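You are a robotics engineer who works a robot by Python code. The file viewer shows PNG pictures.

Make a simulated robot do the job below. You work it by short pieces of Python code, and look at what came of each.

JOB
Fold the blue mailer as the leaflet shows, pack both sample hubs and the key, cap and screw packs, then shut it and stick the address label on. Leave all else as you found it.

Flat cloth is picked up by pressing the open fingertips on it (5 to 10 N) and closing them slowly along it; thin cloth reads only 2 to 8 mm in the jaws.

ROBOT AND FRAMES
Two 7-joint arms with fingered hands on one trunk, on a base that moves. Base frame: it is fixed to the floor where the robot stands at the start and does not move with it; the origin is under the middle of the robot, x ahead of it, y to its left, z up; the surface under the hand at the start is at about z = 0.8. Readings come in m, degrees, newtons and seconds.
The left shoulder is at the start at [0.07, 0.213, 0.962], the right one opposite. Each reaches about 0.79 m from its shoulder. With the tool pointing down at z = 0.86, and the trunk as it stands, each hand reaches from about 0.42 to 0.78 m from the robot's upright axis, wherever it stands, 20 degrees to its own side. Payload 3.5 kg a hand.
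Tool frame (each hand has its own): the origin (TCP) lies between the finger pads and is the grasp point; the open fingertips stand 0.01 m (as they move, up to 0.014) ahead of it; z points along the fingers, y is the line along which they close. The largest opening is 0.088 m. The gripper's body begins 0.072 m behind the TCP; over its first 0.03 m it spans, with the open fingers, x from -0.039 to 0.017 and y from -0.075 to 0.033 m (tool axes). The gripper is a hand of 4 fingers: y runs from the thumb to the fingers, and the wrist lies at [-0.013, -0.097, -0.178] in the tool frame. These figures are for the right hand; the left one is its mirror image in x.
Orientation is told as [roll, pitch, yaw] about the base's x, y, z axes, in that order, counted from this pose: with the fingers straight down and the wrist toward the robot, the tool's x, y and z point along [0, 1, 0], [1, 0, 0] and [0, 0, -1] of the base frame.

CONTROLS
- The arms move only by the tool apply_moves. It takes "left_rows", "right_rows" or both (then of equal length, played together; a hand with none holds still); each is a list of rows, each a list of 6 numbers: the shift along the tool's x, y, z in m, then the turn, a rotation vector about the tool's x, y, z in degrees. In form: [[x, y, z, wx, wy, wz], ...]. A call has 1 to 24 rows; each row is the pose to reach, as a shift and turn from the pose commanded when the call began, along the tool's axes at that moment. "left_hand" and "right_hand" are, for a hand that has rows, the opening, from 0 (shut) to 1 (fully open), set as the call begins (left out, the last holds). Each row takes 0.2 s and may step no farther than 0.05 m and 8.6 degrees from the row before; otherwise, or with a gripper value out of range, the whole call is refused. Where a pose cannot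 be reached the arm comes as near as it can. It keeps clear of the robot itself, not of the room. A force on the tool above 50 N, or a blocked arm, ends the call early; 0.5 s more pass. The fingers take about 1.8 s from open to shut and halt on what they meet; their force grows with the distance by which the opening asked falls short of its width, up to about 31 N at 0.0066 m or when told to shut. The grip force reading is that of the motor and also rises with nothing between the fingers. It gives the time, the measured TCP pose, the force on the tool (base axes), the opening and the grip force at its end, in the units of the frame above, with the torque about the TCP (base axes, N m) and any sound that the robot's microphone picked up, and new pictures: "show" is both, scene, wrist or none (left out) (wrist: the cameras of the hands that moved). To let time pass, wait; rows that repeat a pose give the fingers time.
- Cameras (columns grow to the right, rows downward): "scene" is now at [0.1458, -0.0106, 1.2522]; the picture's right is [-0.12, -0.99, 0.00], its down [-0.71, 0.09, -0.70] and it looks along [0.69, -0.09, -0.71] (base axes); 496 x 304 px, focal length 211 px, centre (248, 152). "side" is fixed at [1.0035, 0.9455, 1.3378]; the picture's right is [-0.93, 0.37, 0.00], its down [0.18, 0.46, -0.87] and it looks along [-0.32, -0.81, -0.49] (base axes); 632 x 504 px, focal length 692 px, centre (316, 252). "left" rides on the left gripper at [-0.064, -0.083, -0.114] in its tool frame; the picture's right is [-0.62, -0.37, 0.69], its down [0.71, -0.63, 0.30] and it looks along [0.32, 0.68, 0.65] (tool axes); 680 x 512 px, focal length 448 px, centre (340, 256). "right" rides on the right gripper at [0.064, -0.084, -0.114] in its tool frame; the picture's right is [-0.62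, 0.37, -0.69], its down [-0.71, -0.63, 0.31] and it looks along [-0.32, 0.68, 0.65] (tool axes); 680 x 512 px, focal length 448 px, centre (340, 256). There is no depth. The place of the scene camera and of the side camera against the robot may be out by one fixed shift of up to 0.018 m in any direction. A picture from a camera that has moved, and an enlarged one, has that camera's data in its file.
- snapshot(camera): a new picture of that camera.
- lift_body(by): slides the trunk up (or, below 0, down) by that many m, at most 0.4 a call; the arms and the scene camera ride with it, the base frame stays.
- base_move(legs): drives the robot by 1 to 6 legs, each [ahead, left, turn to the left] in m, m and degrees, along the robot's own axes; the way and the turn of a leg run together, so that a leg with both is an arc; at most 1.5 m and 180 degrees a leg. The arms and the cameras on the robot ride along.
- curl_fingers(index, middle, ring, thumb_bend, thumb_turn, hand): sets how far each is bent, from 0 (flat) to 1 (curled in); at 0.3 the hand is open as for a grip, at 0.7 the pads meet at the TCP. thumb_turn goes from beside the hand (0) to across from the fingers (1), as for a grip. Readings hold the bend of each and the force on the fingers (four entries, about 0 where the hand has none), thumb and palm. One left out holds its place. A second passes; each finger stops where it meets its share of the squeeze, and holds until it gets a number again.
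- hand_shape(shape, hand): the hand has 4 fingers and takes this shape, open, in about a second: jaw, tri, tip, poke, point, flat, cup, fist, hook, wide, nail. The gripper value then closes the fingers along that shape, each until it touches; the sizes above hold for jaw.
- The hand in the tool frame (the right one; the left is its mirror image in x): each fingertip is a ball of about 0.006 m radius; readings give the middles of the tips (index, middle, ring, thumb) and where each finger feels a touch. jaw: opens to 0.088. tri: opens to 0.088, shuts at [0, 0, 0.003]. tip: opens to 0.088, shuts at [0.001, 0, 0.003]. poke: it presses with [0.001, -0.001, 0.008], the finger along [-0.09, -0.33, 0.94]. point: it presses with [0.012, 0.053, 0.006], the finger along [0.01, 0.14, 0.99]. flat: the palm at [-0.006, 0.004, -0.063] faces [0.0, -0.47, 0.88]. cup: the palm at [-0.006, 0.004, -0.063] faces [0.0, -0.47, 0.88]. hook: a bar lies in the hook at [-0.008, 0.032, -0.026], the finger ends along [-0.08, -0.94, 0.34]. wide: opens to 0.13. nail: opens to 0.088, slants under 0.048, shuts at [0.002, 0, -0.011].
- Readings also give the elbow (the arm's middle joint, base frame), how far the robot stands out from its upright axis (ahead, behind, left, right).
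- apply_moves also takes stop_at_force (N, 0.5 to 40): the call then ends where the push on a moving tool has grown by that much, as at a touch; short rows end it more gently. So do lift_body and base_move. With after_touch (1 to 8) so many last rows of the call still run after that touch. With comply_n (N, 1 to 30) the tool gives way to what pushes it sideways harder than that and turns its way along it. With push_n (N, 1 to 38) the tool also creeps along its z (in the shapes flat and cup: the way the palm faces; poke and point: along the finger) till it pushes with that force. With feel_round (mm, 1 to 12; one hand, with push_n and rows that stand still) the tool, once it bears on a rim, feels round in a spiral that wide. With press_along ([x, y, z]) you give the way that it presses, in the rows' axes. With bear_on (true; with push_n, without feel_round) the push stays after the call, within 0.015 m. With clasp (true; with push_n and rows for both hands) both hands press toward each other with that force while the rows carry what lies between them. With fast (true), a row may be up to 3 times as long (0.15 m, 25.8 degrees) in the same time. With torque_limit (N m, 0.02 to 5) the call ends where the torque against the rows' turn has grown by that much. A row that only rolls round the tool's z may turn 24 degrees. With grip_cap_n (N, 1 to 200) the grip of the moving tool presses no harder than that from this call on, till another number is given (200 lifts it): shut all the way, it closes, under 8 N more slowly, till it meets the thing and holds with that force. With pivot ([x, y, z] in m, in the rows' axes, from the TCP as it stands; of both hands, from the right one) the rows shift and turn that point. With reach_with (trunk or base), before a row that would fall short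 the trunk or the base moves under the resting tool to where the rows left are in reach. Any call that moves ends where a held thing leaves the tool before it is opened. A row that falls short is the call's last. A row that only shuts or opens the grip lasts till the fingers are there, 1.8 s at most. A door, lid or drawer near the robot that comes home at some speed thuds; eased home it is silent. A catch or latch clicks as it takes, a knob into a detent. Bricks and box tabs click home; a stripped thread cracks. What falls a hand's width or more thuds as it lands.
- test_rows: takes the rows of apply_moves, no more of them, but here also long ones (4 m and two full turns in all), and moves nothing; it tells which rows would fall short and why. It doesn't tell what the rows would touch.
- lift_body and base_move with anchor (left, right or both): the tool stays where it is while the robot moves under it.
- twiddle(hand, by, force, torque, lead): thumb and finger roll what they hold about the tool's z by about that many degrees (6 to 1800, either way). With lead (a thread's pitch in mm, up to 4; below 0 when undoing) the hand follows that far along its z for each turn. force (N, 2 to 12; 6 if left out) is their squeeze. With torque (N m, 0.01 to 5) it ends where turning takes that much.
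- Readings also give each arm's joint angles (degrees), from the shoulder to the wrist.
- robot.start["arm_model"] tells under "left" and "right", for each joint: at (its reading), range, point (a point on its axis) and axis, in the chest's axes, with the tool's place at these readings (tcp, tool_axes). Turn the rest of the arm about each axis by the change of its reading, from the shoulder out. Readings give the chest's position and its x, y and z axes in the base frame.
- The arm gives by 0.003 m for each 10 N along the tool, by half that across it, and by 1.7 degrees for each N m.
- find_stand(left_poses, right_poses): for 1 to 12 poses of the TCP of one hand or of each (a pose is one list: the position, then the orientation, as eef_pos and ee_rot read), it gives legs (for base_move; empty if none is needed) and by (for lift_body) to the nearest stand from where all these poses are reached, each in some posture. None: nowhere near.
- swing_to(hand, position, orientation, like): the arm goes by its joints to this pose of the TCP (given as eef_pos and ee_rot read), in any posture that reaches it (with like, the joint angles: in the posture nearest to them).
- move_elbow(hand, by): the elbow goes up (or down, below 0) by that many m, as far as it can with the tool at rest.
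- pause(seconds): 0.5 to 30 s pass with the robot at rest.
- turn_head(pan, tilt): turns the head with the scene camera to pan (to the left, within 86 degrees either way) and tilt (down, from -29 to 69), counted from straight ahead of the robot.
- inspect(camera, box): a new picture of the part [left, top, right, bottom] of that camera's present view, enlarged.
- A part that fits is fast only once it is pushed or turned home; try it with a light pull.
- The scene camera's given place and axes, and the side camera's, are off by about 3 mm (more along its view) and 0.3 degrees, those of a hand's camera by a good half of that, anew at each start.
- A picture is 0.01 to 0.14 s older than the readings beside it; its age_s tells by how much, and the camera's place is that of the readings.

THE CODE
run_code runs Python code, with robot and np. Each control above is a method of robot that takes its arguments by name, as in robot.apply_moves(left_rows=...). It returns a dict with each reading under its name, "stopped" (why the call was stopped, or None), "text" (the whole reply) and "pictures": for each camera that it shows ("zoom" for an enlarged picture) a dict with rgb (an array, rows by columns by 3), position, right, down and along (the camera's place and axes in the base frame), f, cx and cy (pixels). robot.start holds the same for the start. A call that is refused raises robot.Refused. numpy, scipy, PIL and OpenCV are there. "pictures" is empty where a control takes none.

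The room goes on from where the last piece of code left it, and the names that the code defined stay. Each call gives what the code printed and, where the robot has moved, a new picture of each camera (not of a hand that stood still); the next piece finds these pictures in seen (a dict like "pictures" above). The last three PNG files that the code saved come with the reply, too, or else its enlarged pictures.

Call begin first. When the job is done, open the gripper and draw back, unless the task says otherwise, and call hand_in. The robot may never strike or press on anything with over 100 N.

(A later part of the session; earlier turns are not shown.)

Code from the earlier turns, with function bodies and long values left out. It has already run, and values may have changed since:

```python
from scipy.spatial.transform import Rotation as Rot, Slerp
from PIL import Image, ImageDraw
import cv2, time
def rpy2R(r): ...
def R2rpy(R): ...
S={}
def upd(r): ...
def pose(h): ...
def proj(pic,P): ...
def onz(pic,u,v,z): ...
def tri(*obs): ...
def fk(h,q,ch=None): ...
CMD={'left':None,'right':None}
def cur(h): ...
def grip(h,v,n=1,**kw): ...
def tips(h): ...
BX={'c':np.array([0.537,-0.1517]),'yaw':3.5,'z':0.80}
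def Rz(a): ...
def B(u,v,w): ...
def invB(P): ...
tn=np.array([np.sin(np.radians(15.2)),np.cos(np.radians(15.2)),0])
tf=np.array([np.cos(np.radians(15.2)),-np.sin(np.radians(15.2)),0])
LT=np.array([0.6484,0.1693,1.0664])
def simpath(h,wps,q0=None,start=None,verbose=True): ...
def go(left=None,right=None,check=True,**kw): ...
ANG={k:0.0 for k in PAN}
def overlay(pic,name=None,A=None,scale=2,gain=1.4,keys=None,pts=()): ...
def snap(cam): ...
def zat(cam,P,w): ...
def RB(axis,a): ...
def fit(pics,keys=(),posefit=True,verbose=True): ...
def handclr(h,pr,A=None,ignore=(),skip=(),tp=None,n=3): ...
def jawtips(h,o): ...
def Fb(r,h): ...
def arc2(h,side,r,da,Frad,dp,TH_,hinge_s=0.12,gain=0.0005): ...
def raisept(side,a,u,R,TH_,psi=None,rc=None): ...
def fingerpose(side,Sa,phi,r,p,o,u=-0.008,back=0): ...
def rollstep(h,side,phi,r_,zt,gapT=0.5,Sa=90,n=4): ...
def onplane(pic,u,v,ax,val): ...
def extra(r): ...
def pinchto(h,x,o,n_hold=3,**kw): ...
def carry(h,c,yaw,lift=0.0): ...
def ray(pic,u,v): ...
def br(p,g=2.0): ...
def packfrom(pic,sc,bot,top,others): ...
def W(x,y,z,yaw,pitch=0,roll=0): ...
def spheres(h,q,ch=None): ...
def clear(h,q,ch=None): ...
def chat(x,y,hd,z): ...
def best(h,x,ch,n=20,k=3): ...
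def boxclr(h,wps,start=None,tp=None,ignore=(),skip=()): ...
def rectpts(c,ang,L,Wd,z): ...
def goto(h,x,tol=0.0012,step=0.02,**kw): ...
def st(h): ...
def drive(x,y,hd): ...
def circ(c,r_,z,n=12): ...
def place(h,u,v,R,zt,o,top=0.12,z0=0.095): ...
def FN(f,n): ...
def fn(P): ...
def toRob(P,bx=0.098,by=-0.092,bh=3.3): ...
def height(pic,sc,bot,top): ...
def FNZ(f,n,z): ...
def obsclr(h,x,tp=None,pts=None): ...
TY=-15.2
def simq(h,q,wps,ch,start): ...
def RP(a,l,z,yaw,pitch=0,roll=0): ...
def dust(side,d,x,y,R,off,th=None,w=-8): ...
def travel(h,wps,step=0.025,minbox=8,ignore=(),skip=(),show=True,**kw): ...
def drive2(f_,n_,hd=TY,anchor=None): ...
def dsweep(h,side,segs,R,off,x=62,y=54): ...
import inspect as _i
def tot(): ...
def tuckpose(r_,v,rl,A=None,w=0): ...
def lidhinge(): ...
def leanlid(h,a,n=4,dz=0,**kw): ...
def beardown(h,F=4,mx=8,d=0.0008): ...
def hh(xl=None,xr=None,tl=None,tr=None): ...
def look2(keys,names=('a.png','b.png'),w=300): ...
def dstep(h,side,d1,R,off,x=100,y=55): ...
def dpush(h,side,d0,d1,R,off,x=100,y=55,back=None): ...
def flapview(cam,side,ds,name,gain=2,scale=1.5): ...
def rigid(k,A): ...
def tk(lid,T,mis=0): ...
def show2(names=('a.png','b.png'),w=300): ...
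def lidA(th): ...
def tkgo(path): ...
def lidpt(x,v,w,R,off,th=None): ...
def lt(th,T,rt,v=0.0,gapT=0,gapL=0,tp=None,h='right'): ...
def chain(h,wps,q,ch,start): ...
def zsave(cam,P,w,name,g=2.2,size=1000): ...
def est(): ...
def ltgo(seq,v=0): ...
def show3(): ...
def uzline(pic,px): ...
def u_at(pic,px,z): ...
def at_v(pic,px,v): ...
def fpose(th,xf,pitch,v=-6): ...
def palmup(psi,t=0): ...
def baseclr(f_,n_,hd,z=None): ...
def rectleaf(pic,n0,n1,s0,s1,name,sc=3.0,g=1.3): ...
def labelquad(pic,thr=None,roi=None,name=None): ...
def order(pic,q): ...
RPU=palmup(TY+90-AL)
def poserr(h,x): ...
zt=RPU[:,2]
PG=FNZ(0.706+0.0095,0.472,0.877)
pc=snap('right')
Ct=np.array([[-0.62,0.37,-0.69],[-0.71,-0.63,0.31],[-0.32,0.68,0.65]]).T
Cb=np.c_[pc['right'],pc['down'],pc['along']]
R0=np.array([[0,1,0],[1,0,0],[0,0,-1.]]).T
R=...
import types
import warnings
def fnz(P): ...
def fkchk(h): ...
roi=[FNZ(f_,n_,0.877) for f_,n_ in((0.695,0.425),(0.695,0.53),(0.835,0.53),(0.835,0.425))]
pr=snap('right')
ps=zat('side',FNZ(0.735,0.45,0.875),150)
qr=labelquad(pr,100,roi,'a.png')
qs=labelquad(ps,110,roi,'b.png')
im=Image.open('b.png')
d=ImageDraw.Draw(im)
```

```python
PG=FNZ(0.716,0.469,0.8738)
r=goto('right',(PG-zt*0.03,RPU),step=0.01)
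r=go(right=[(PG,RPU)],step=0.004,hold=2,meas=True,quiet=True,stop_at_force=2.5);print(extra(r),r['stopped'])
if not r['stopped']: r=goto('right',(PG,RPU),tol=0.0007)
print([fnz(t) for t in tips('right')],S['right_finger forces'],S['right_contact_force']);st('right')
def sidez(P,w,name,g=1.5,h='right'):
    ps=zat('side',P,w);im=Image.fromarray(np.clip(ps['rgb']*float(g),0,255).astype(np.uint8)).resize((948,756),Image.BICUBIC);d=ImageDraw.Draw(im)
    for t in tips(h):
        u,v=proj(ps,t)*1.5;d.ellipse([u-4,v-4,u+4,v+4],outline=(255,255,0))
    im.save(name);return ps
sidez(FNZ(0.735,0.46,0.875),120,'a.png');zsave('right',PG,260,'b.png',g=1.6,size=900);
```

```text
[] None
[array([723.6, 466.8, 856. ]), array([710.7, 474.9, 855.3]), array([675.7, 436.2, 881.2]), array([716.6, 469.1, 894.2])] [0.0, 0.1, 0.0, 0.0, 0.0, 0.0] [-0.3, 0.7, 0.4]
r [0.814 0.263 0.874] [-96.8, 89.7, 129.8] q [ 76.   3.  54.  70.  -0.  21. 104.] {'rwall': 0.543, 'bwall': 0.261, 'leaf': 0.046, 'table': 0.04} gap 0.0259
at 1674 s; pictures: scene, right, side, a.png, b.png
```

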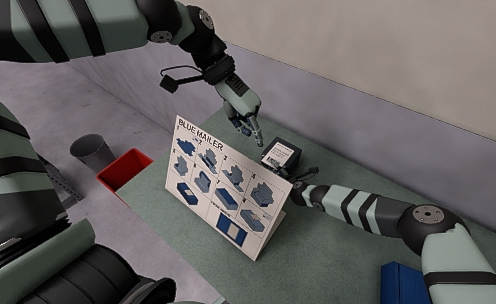

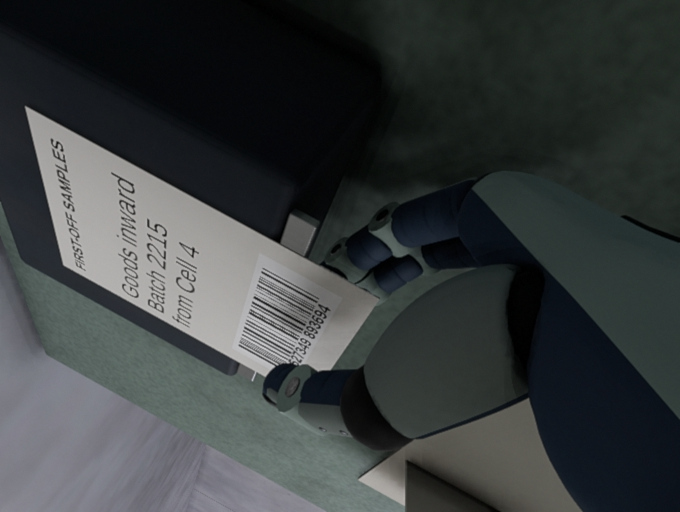

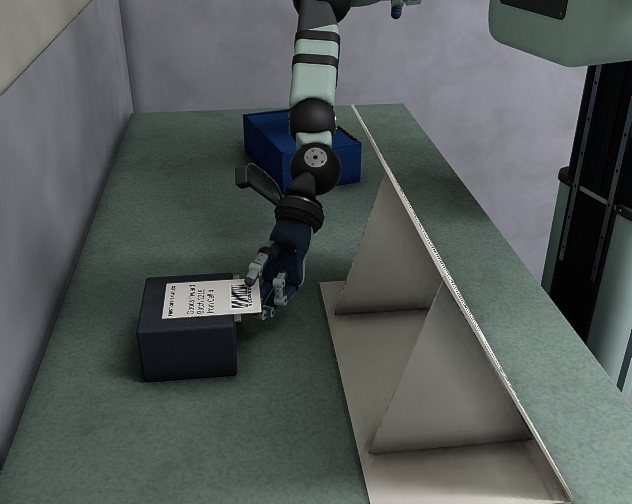

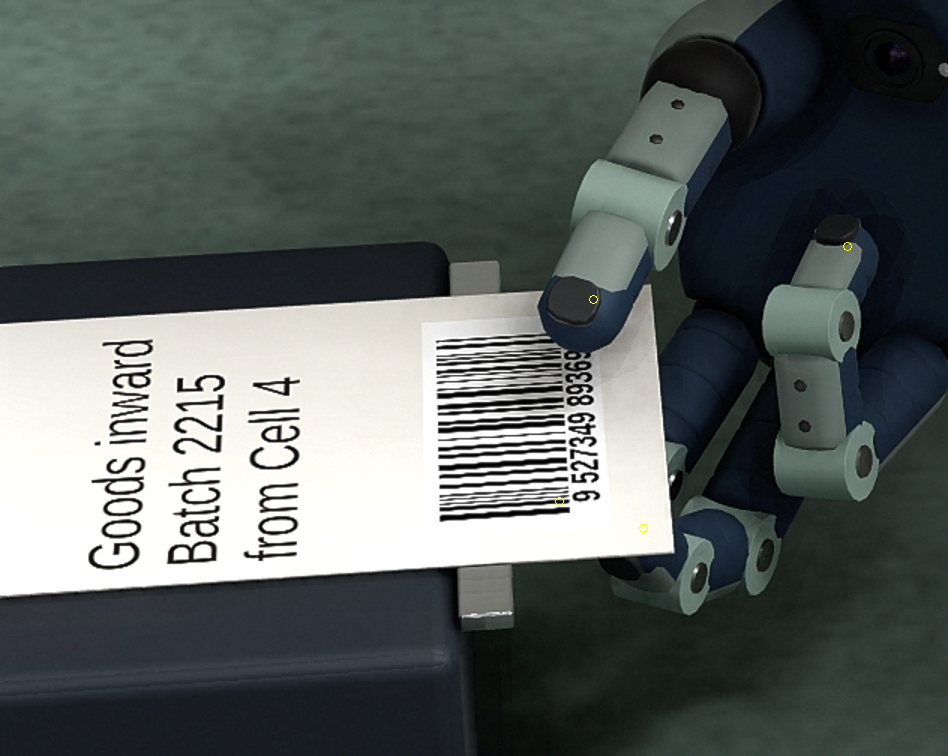

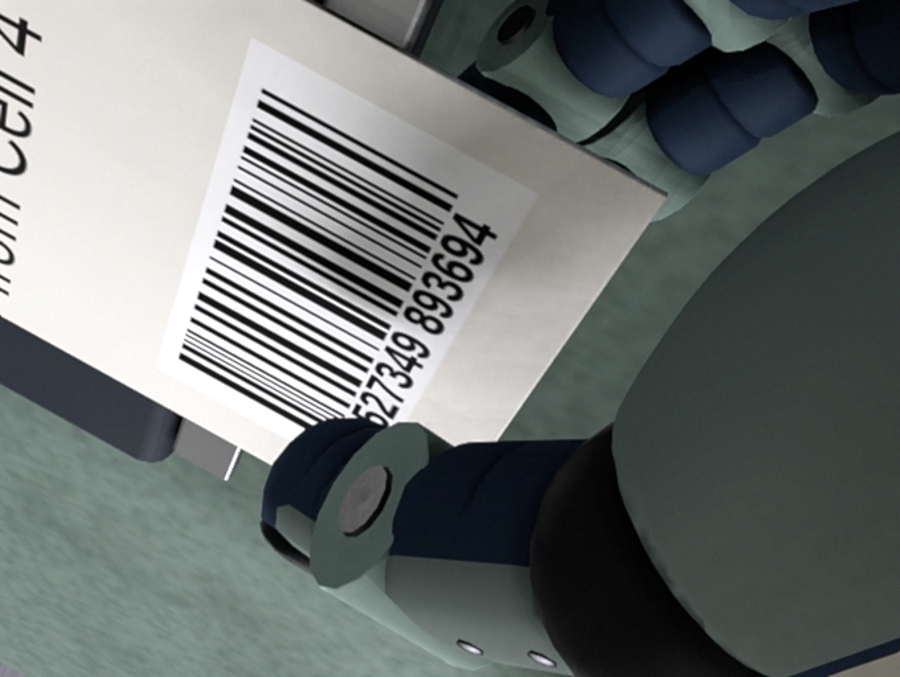

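```python
r=grip('right',0.09,n=6,grip_cap_n=12);print([fnz(t) for t in tips('right')],S['right_finger forces'])
sidez(FNZ(0.735,0.46,0.875),120,'a.png')
r=grip('right',0.0,n=8,grip_cap_n=12);print([fnz(t) for t in tips('right')],S['right_finger forces'],r.get('right_mean force'),extra(r),S['right_finger_gap']);print(S['right_fingertips'])
sidez(FNZ(0.755,0.46,0.875),160,'b.png');zsave('right',PG,360,'c.png',g=1.4,size=900);
```

```text
[array([724.8, 466.1, 864.2]), array([710. , 473.5, 864.1]), array([675.8, 436.2, 881.4]), array([717.1, 469.2, 885. ])] [0.0, 0.0, 0.0, 0.1, 0.1, 0.1]
[array([724.2, 467. , 871.2]), array([710.9, 472.4, 871. ]), array([672.2, 428.8, 878.9]), array([717.4, 469.4, 879.2])] [4.1, 3.9, 0.1, 0.0, 9.6, 0.1] [0.58, 0.76, 1.05] [] 0.0002
[[0.0071, 0.0031, 0.0031], [-0.0071, 0.0033, 0.0016], [-0.0207, -0.0045, -0.0551], [0.0, -0.0049, 0.002]]
at 1679 s; pictures: scene, right, side, a.png, b.png, c.png
```

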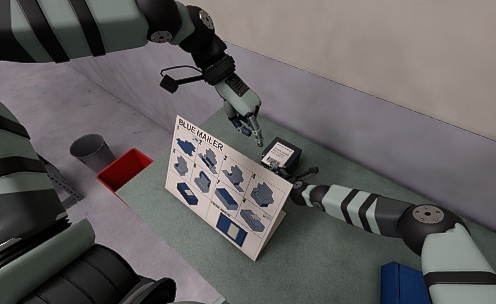

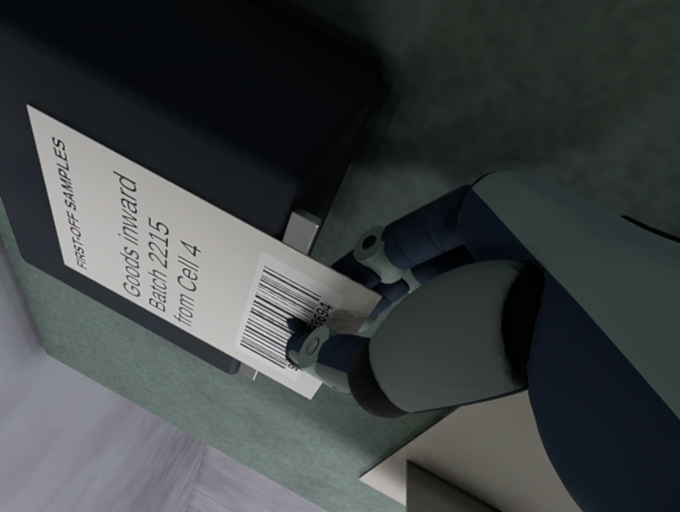

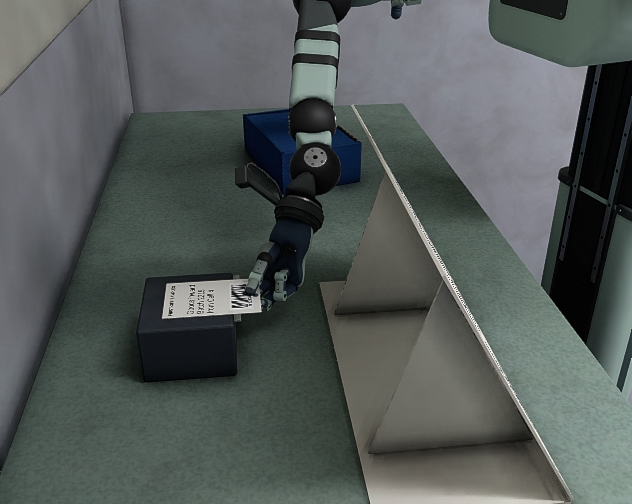

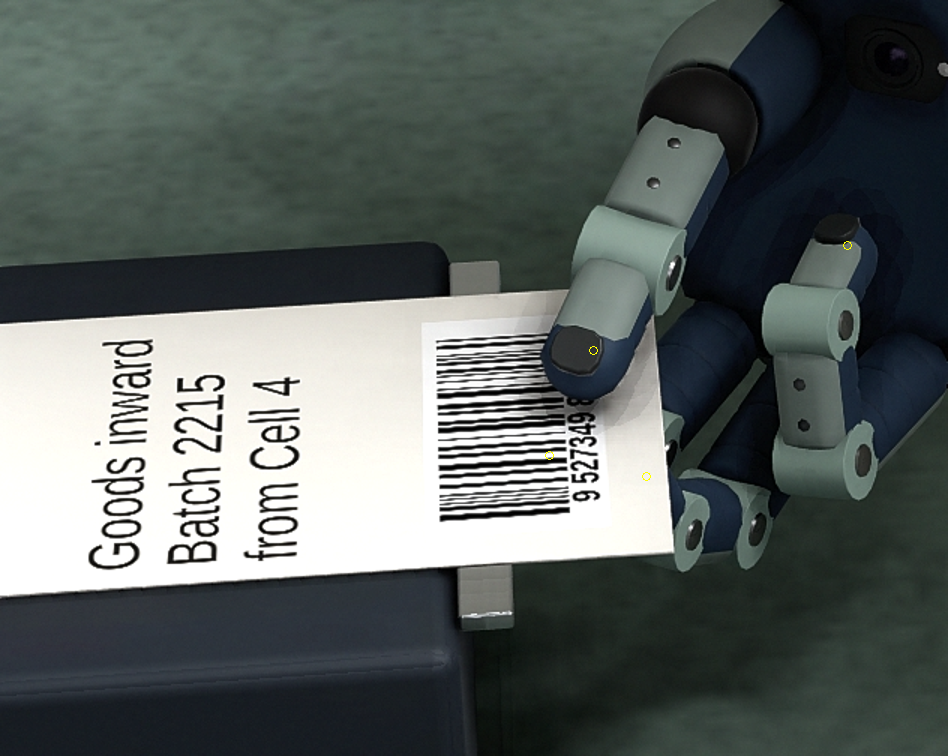

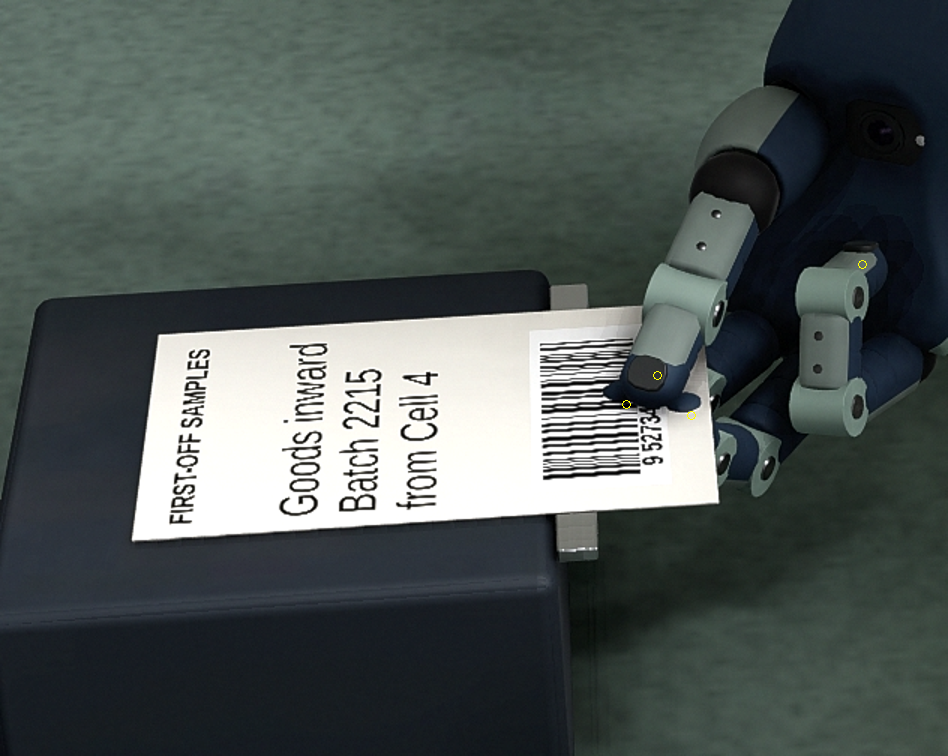

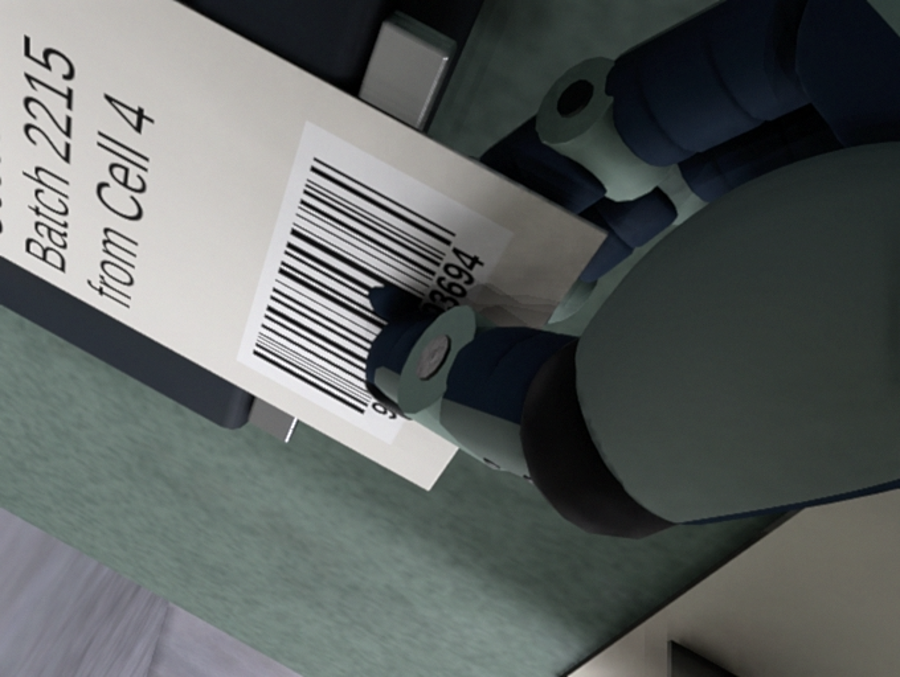

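```python
CMD['right']=None;XG=pose('right');en=np.array([tn[0],tn[1],0.]);ef=np.array([tf[0],tf[1],0.]);FE=FNZ(0.8205,0.473,0.875)
def peel(a,df=0,dz=0):
    Q=Rot.from_rotvec(en*np.radians(a)).as_matrix();return (FE+Q@(XG[0]-FE)+ef*df+[0,0,dz],Q@XG[1])
print(fnz(peel(10)[0]))
def Ft(r,h='right'):
    F=np.array(r.get(h+'_mean force',r[h+'_contact_force']));return np.round([F@ef,F@en,F[2]],1)
for a in (1,2,3.5,5):
    r=go(right=[peel(a)],hold=3,quiet=True,step=0.002);print(a,fnz(pose('right')[0]),Ft(r),S['right_finger forces'],extra(r))
    if np.linalg.norm(Ft(r))>5: break
sidez(FNZ(0.765,0.46,0.875),170,'b.png',g=1.2);zsave('right',PG+ef*0.04,500,'c.png',g=1.3,size=900);
```

```text
[717.9 467.6 892.4]
1 [716.7 469.3 875.4] [0.1 0.2 0.2] [4.7, 4.5, 0.0, 0.1, 9.0, 0.1] []
2 [717.6 467.8 876.7] [-0.4 -0.9 -2.4] [5.6, 5.2, 0.0, 0.0, 8.4, 0.0] []
3.5 [714.9 468.  879.6] [-0.2 -1.1 -5.1] [7.2, 5.7, 0.1, 0.1, 7.3, 0.0] []
at 1682 s; pictures: scene, right, side, b.png, c.png
```

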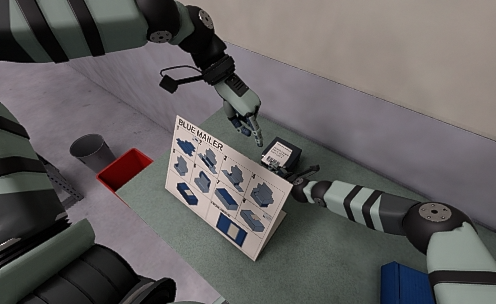

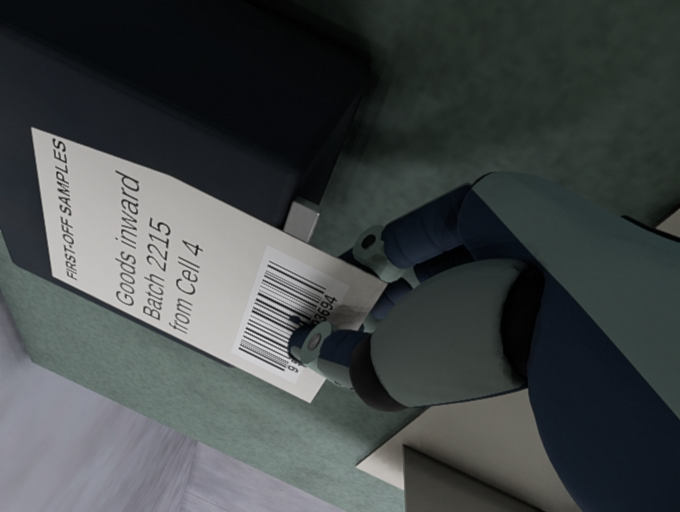

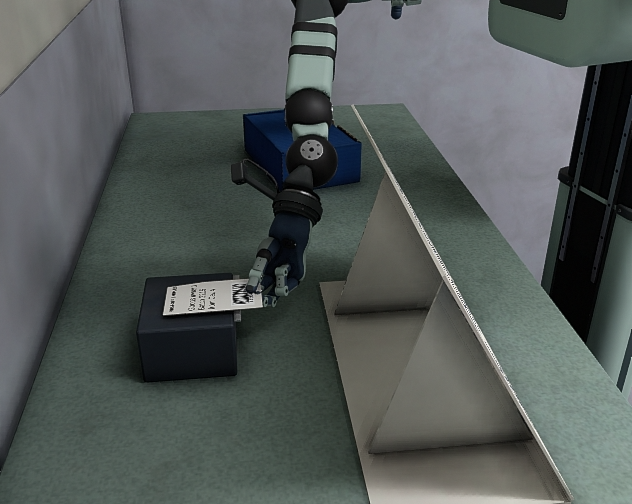

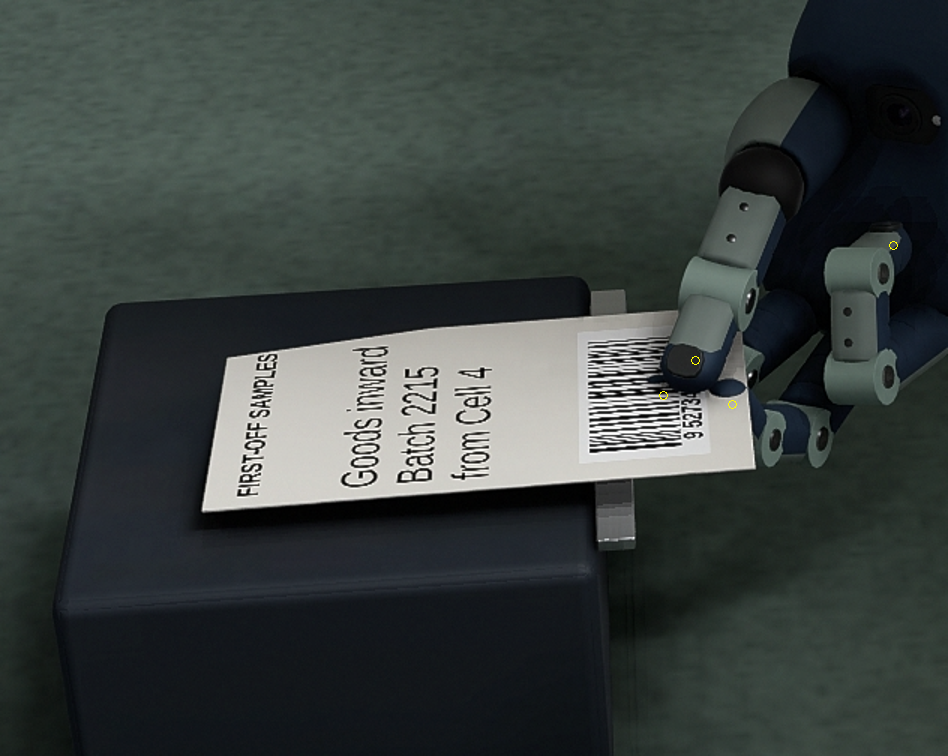

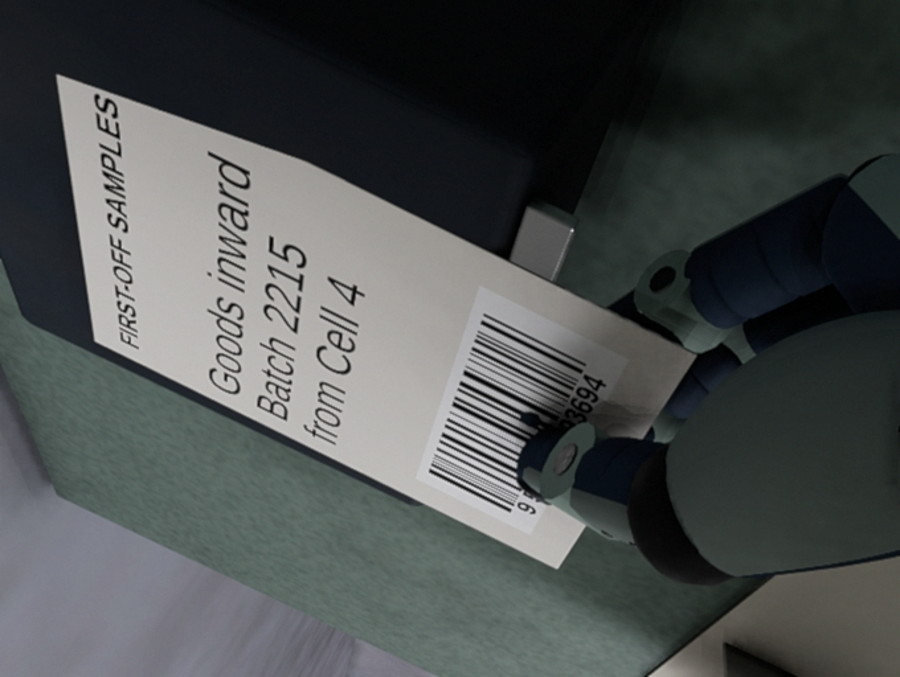

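```python
r=grip('right',0.0,n=3,grip_cap_n=16);print(Ft(r),S['right_finger forces'])
for dz in (0.0015,0.003,0.005,0.007,0.009):
    r=go(right=[peel(3.5,df=-dz*0.5,dz=dz)],hold=3,quiet=True,step=0.002);print(dz,fnz(pose('right')[0]),Ft(r),S['right_finger forces'],extra(r))
    if np.linalg.norm(Ft(r))>9 or r['stopped'] or np.linalg.norm(Ft(r))<1.5: break
sidez(FNZ(0.765,0.46,0.875),170,'b.png',g=1.2);zsave('right',PG+ef*0.04,500,'c.png',g=1.3,size=900);
```

```text
[-0.9 -0.5 -5.8] [7.8, 8.0, 0.0, 0.0, 10.4, 0.1]
0.0015 [715.  468.5 882.7] [ 0.1 -0.2  0.5] [6.5, 6.9, 0.1, 0.0, 13.7, 0.1] []
at 1683 s; pictures: scene, right, side, b.png, c.png
```

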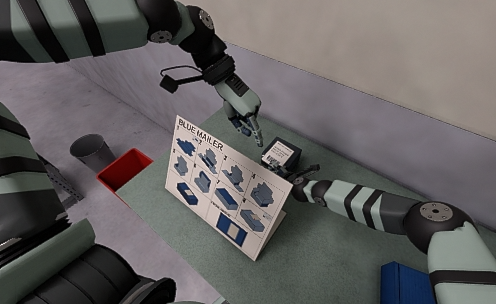

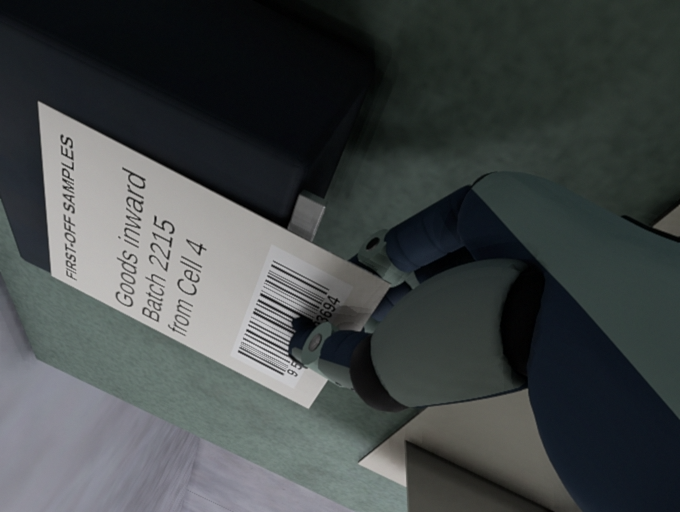

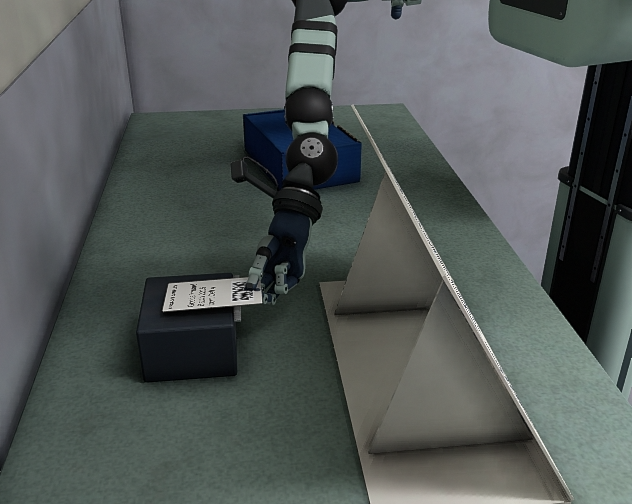

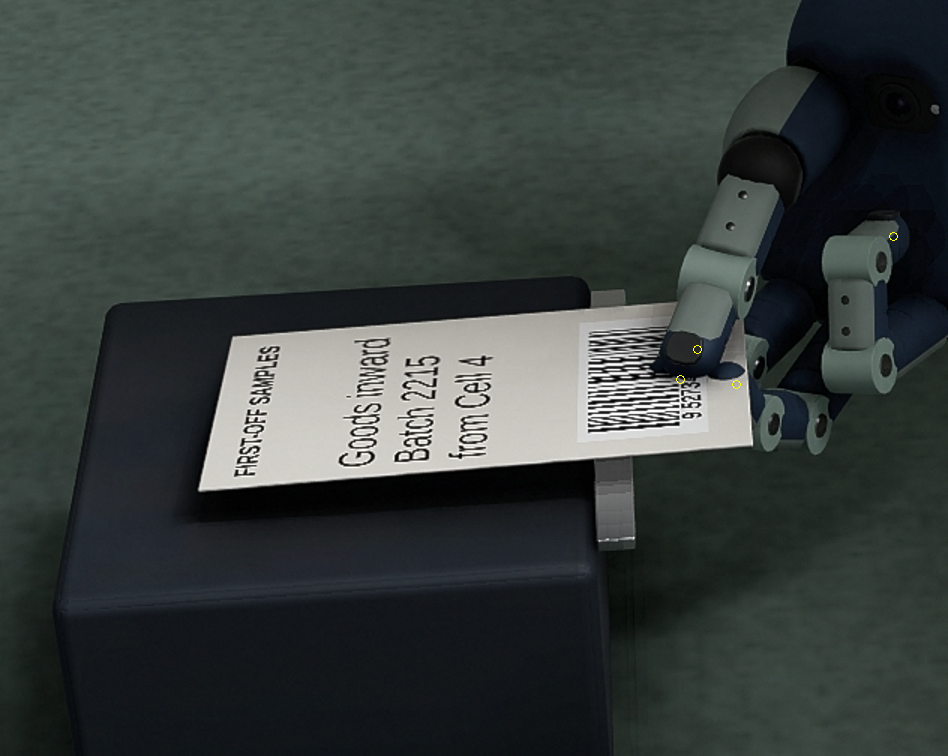

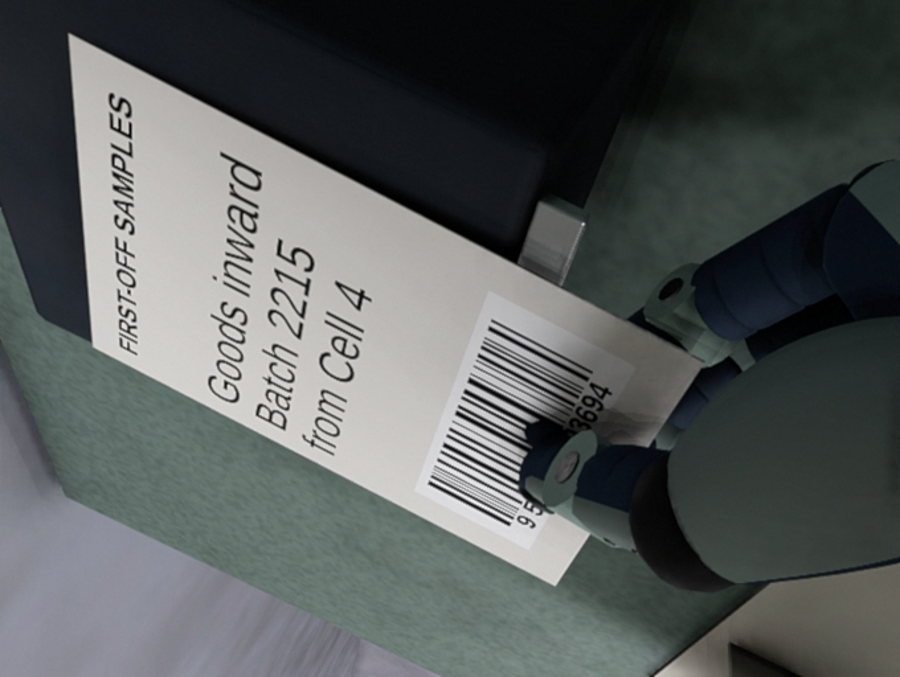

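```python
print(S['right_fingertips'])
p,R=cur('right')
r=go(right=[(p+[0,0,0.02],R),(p+[0,0,0.05]-en*0.02,R)],hold=2,quiet=True,step=0.006);print(S['right_fingertips'],S['right_finger forces'],extra(r));st('right')
LW,LH=0.114,0.076
LM=np.array([[-LW/2,-LH/2,0],[-LW/2,LH/2,0],[LW/2,LH/2,0],[LW/2,-LH/2,0]])   # near-right, near-left, far-left, far-right
from scipy.optimize import least_squares
def lab_world(): 
    p,R=pose('right');return p+R@LT[0],R@LT[1]
def lab_corners(L): return L[0]+LM@L[1].T
Rl0=Rz(TY+1.0);LT=(XG[1].T@(FNZ(0.7635,0.4735,0.875)-XG[0]),XG[1].T@Rl0)
def labmask(pic,L,thr,grow=0.012):
    im=cv2.GaussianBlur(pic['rgb'],(3,3),0).astype(float)
    m=((im[...,0]>thr)&(im[...,0]>=0.965*im[...,1])&(im[...,0]>=0.93*im[...,2])).astype(np.uint8)
    C=np.vstack([L[0]+(LM+np.sign(LM)*grow+[0,0,dz])@L[1].T for dz in(-grow,grow)]);mm=np.zeros_like(m);cv2.fillConvexPoly(mm,cv2.convexHull(np.int32(proj(pic,C))),1)
    m=cv2.morphologyEx(m&mm,cv2.MORPH_OPEN,np.ones((3,3),np.uint8));cs,_=cv2.findContours(m,cv2.RETR_EXTERNAL,cv2.CHAIN_APPROX_NONE);c=max(cs,key=cv2.contourArea)
    h=cv2.convexHull(c);c=c[:,0].astype(float);d=np.array([cv2.pointPolygonTest(h,(float(x),float(y)),True) for x,y in c]);H,W=m.shape
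    c=c[(d<1.2)&(c[:,0]>1)&(c[:,0]<W-2)&(c[:,1]>1)&(c[:,1]<H-2)]
    return c[::2]+0.5
def labfit(pics,L,thr=100,names=(),planar=False):
    pts=[labmask(p,L,thr) for p in pics]
    def mk(x):
        if planar: x=np.r_[x[0],x[1],0,0,0,x[2]]
        return (L[0]+L[1]@x[:3]*0.001,L[1]@Rot.from_rotvec(np.radians(x[3:])).as_matrix())
    def res(x):
        C=lab_corners(mk(x));o=[]
        for p,c in zip(pics,pts):
            q=proj(p,C);ds=[];ctr=q.mean(0)
            for i in range(4):
                a,b=q[i],q[(i+1)%4];n=np.array([b[1]-a[1],a[0]-b[0]]);n/=np.linalg.norm(n);n*=np.sign((a-ctr)@n);ds.append((c-a)@n)
            o.append((np.max(ds,0)+0.5)*np.linalg.norm(L[0]-p['position'])/p['f']*1000/np.sqrt(len(c)/200))
        return np.concatenate(o)
    s=least_squares(res,np.zeros(3 if planar else 6),loss='soft_l1',f_scale=1.0);s=least_squares(res,s.x,loss='cauchy',f_scale=0.4);L2=mk(s.x)
    for p,c,nm in zip(pics,pts,names):
        I=Image.fromarray(p['rgb']).resize((int(p['rgb'].shape[1]*1.5),int(p['rgb'].shape[0]*1.5)),Image.BICUBIC);d=ImageDraw.Draw(I);q=proj(p,lab_corners(L2))*1.5;d.line([tuple(x) for x in q]+[tuple(q[0])],fill=(255,0,0));I.save(nm)
    print('label fit delta',np.round(s.x,1),'med res',np.round(np.median(abs(res(s.x))),2));return L2
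L=lab_world();pr=snap('right');ps=zat('side',L[0],170);pc=zat('scene',L[0],84)
L=labfit([pr,ps,pc],L,names=('a.png','b.png','c.png'));p,R=pose('right');LT=(R.T@(L[0]-p),R.T@L[1]);print([fnz(c) for c in lab_corners(L)])
```

```text
[[0.0043, 0.004, 0.003], [-0.009, 0.0034, 0.0019], [-0.0216, -0.003, -0.0554], [0.0, -0.0035, 0.0012]]
[[0.0043, 0.004, 0.003], [-0.009, 0.0031, 0.0021], [-0.0216, -0.003, -0.0554], [-0.001, -0.004, 0.0011]] [6.8, 6.8, 0.0, 0.0, 13.6, 0.0] []
r [0.809 0.244 0.932] [-58.9, 86.3, 167.6] q [ 85.  10.  58.  84.   8.  21. 109.] {'rwall': 0.543, 'bwall': 0.257, 'leaf': 0.035, 'table': 0.102} gap 0.0
label fit delta [ 0.1 -1.4 -1.   8.3 -1.2 -0.7] med res 0.29
[array([706.7, 414. , 926.3]), array([706.9, 489.3, 936.8]), array([820.8, 489.6, 932.2]), array([820.6, 414.4, 921.7])]
at 1686 s; pictures: scene, right, side, a.png, b.png, c.png
```

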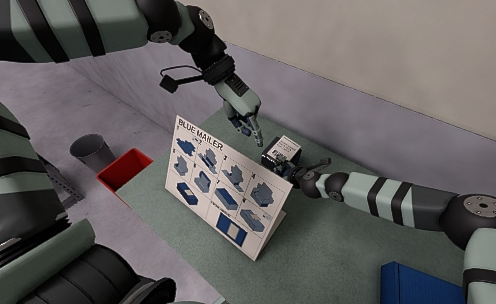

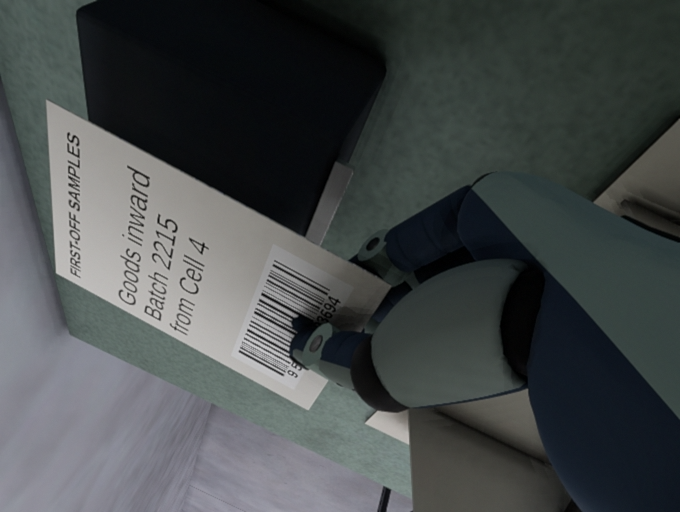

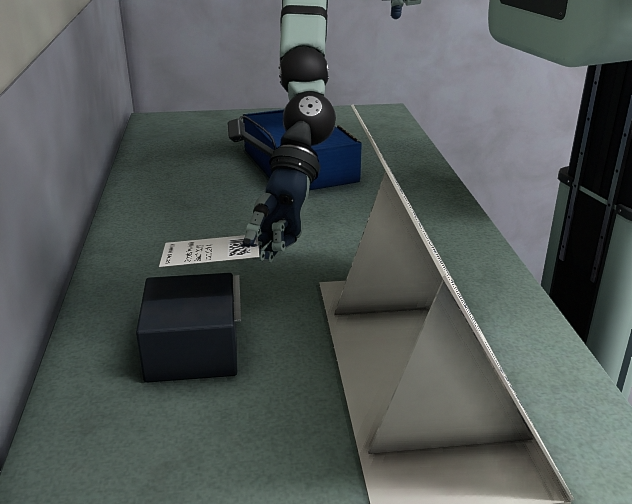

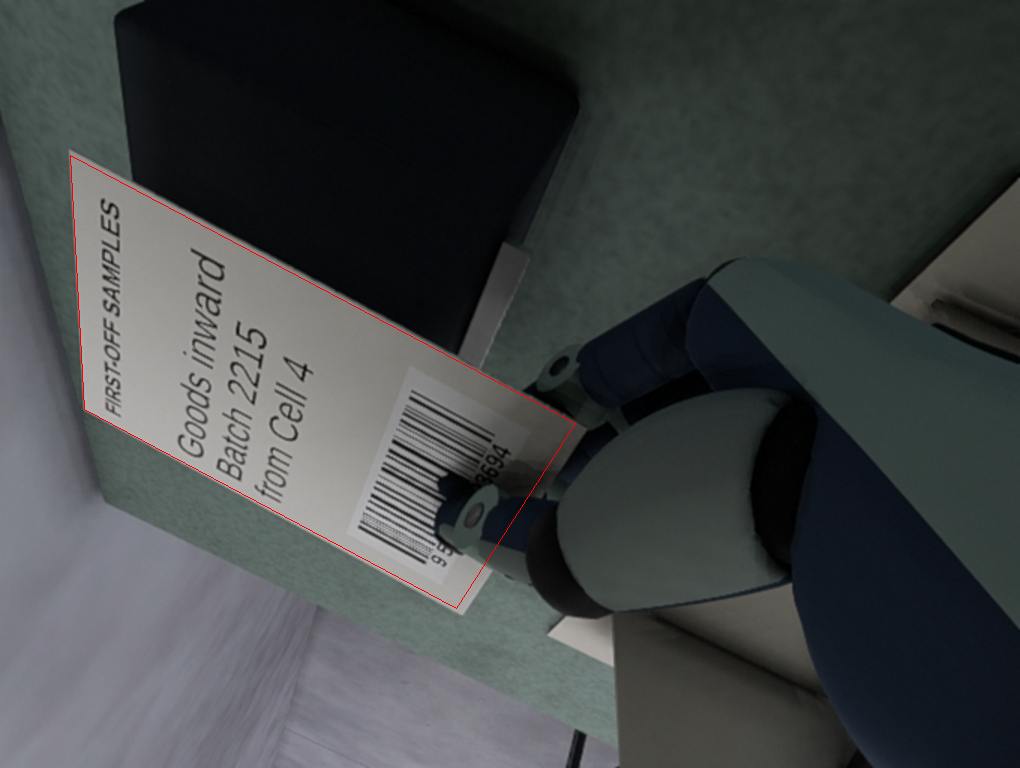

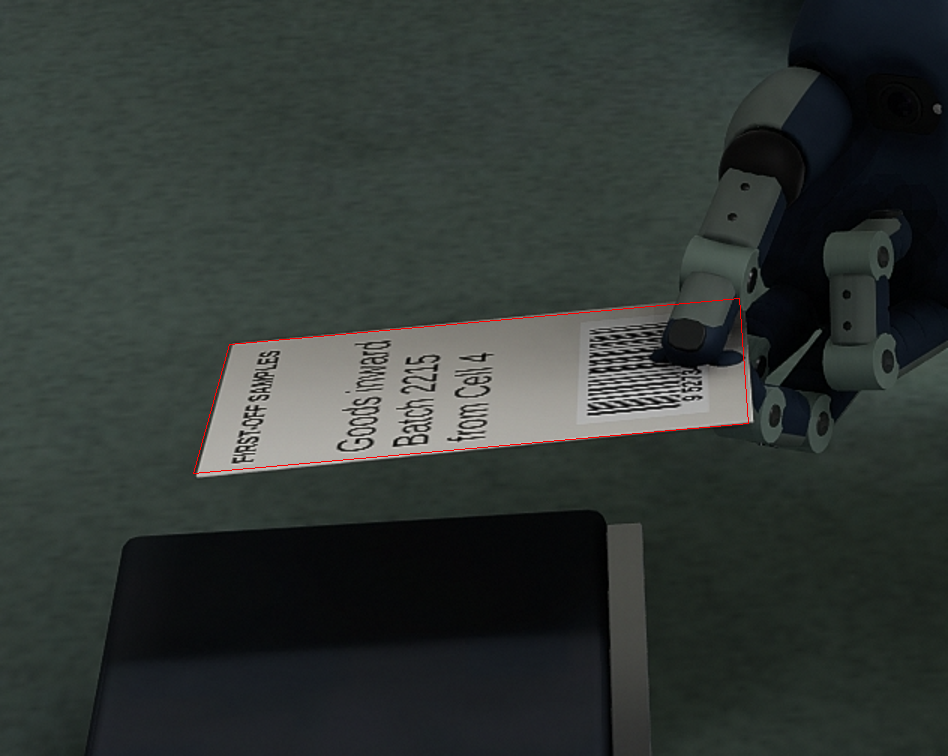

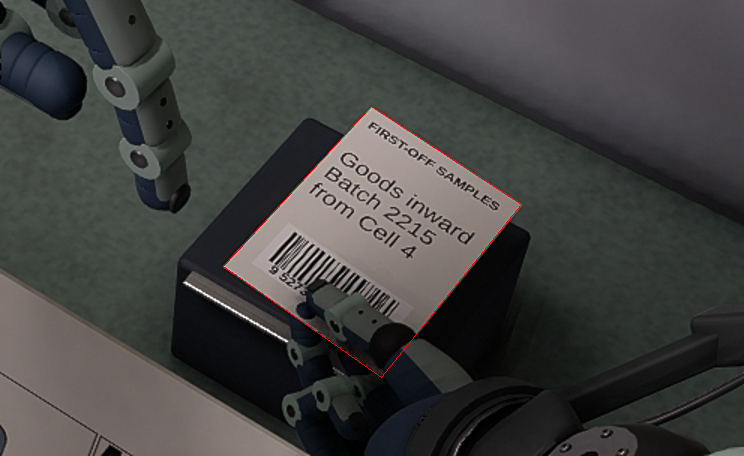

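```python
p,R=cur('right')
w=[(p+ef*0.01-en*0.05+[0,0,0.01],R),(FNZ(0.715,0.30,0.975),R)]
simpath('right',w)
r=go(right=w,hold=1,quiet=True,step=0.012);print(S['right_fingertips'],S['right_finger forces'],extra(r));st('right')
c=baseclr(0.14,0.0,-20);print(c)
if min(c.values())>0.05:
    r=drive2(0.14,0.0,-20);print(S['right_fingertips'],S['right_finger forces'])
    r=upd(robot.turn_head(pan=0,tilt=55));st('right');st('left');print(np.round(invB(pose('right')[0]),3),np.round(invB(pose('left')[0]),3))
```

```text
right sim err 0.000 jointmargin 34 {'rwall': 0.452, 'bwall': 0.246, 'leaf': 0.05, 'table': 0.105} [ 95.  38.  51. 110.   3.  20. 100.]
[[0.0075, 0.0033, 0.0019], [-0.0081, 0.003, 0.0023], [-0.0216, -0.003, -0.0554], [-0.0001, -0.0051, 0.0024]] [5.9, 7.2, 0.0, 0.0, 13.1, 0.0] []
r [0.768 0.102 0.975] [-59.4, 86.3, 167.2] q [ 96.  38.  51. 111.   3.  21. 100.] {'rwall': 0.45, 'bwall': 0.258, 'leaf': 0.12, 'table': 0.144} gap 0.0003
{'lrwall': 0.688, 'lbwall': 0.356, 'lleaf': 0.138, 'ltable': 0.436, 'rrwall': 0.134, 'rbwall': 0.258, 'rleaf': 0.12, 'rtable': 0.144}
[0.1391, -0.0353, -20.0] [0.1401, -0.0372, 1.2485] [] None
[[0.0071, 0.0042, 0.0034], [-0.0079, 0.0022, 0.0012], [-0.0216, -0.003, -0.0554], [0.0013, -0.0039, 0.0016]] [5.9, 6.9, 0.0, 0.0, 13.1, 0.1]
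r [ 0.626 -0.255  0.976] [-64.1, 86.3, 142.1] q [ 95.  38.  51. 111.   3.  21. 100.] {'rwall': 0.134, 'bwall': 0.334, 'leaf': 0.427, 'table': 0.146} gap 0.0011
l [ 0.594 -0.021  1.191] [0.6, -0.1, -119.8] q [ 151.   43.   37.  105.   29.  -59. -107.] {'rwall': 0.688, 'bwall': 0.356, 'leaf': 0.233, 'table': 0.439} gap 0.0
[0.068 0.014 0.176] [0.035 0.247 0.391]
at 1694 s; pictures: scene, right, left, side
```

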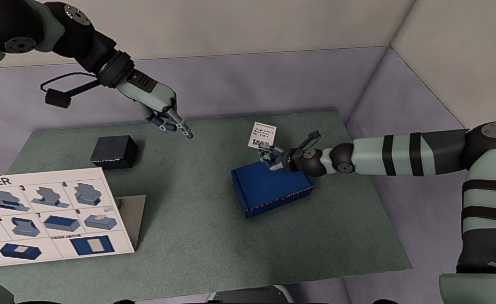

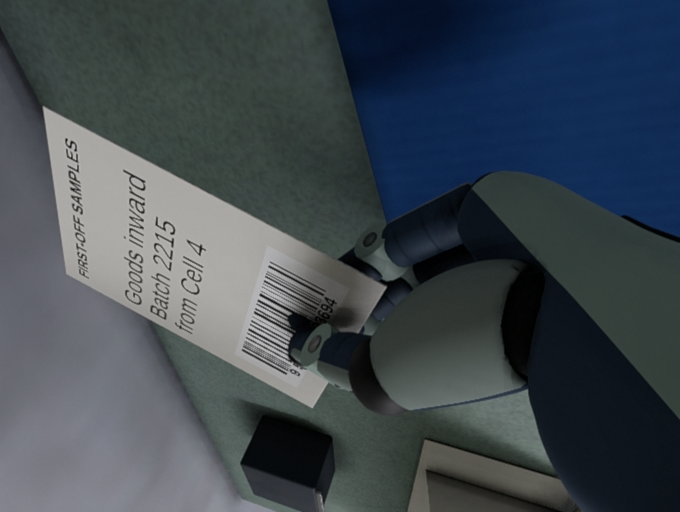

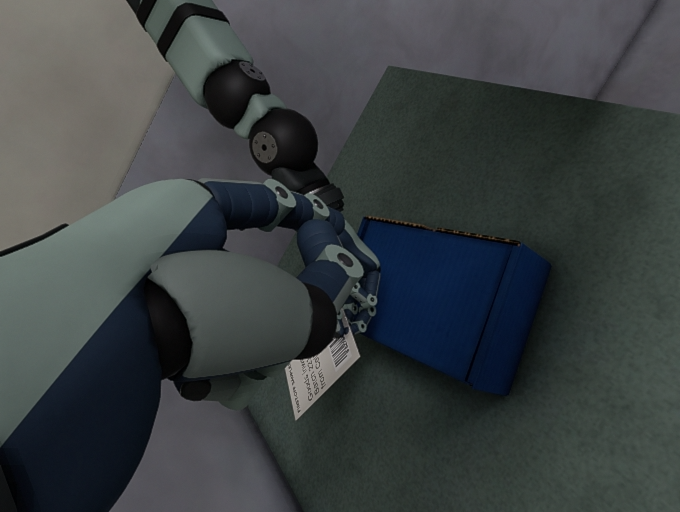

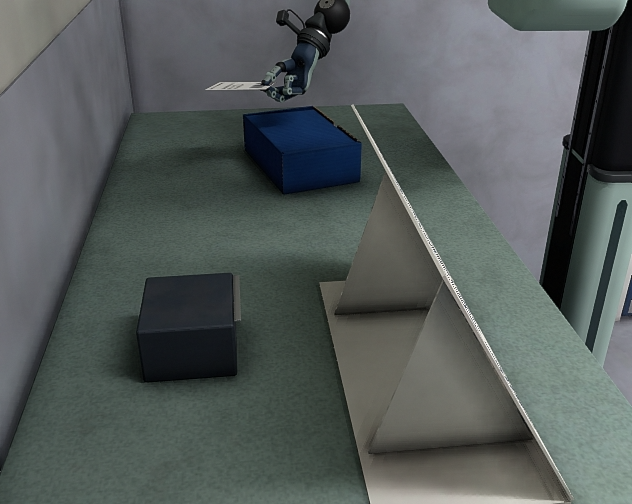

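```python
p1=zat('scene',B(0.0,0,0.06),130);p2=zat('side',B(0.0,0,0.05),200);p4=snap('left')
ANG['lid']=lidA(91);ANG['T']=89;fit([p1,p2,p4],['K'])
overlay(p1,'a.png',scale=1.8,gain=2,keys=['lid','F','PL','PR','K']);overlay(p4,'b.png',scale=1.3,gain=2,keys=['lid','F','PL','PR','K'])
LW,LH=0.1145,0.0765;LM=np.array([[-LW/2,-LH/2,0],[-LW/2,LH/2,0],[LW/2,LH/2,0],[LW/2,-LH/2,0]])
def relab(cams=('right','scene','side'),names=()):
    global LT
    L=lab_world();pics=[snap(c) if c in('right','left') else zat(c,L[0],{'side':170,'scene':84}[c]) for c in cams]
    L=labfit(pics,L,names=names);p,R=pose('right');LT=(R.T@(L[0]-p),R.T@L[1]);print(np.round(invB(lab_corners(L))*1000,1).tolist());return L,pics
relab(('right','scene'),('c.png',))
UT,VT,ZL=-0.0005,-0.0198,0.080
def labpose(g,dz=0,du=0,dv=0,dyaw=0):
    Rl=Rz(dyaw)@RB([0,1,0],g)@Rz(BX['yaw']);far=B(UT+LW/2+du,VT+dv,ZL+dz);c=far-Rl@np.array([LW/2,0,0])
    R=Rl@LT[1].T;return (c-R@LT[0],R)
for g in (10,12,14,16,18):
    x=labpose(g);print(g,np.round(invB(x[0])*1000),handclr('right',x))
w=[labpose(8,0.06),labpose(16,0.015),labpose(16)];simpath('right',w);print(boxclr('right',w))
```

```text
fit c [ 0.5588 -0.2675] yaw 0.27 {'K': 94.1} cost 17938
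label fit delta [ 2.   4.8 -5.  -0.1  1.1  1.4] med res 0.27
[[43.6, -7.9, 165.9], [86.4, 54.4, 176.9], [181.2, -9.5, 170.4], [138.3, -71.9, 159.4]]
10 [-47. -27. 104.] [(6, 'F', 'f2'), (10, 'PR', 'f0'), (12, 'IR', 'f0')]
12 [-46. -27. 108.] [(10, 'F', 'f2'), (14, 'PR', 'f0'), (16, 'IR', 'f0')]
14 [-45. -27. 111.] [(15, 'F', 'f2'), (18, 'PR', 'f0'), (20, 'IR', 'f0')]
16 [-44. -27. 115.] [(20, 'F', 'f2'), (22, 'PR', 'f0'), (24, 'IR', 'f0')]
18 [-43. -27. 119.] [(25, 'F', 'f2'), (26, 'PR', 'f0'), (28, 'lid', 'f0')]
right sim err 0.000 jointmargin 31 {'rwall': 0.087, 'bwall': 0.346, 'leaf': 0.441, 'table': 0.101} [101.  43.  37. 103.  12. -22.  75.]
(20, 'F', 'f2')
at 1694 s; pictures: a.png, b.png, c.png
```

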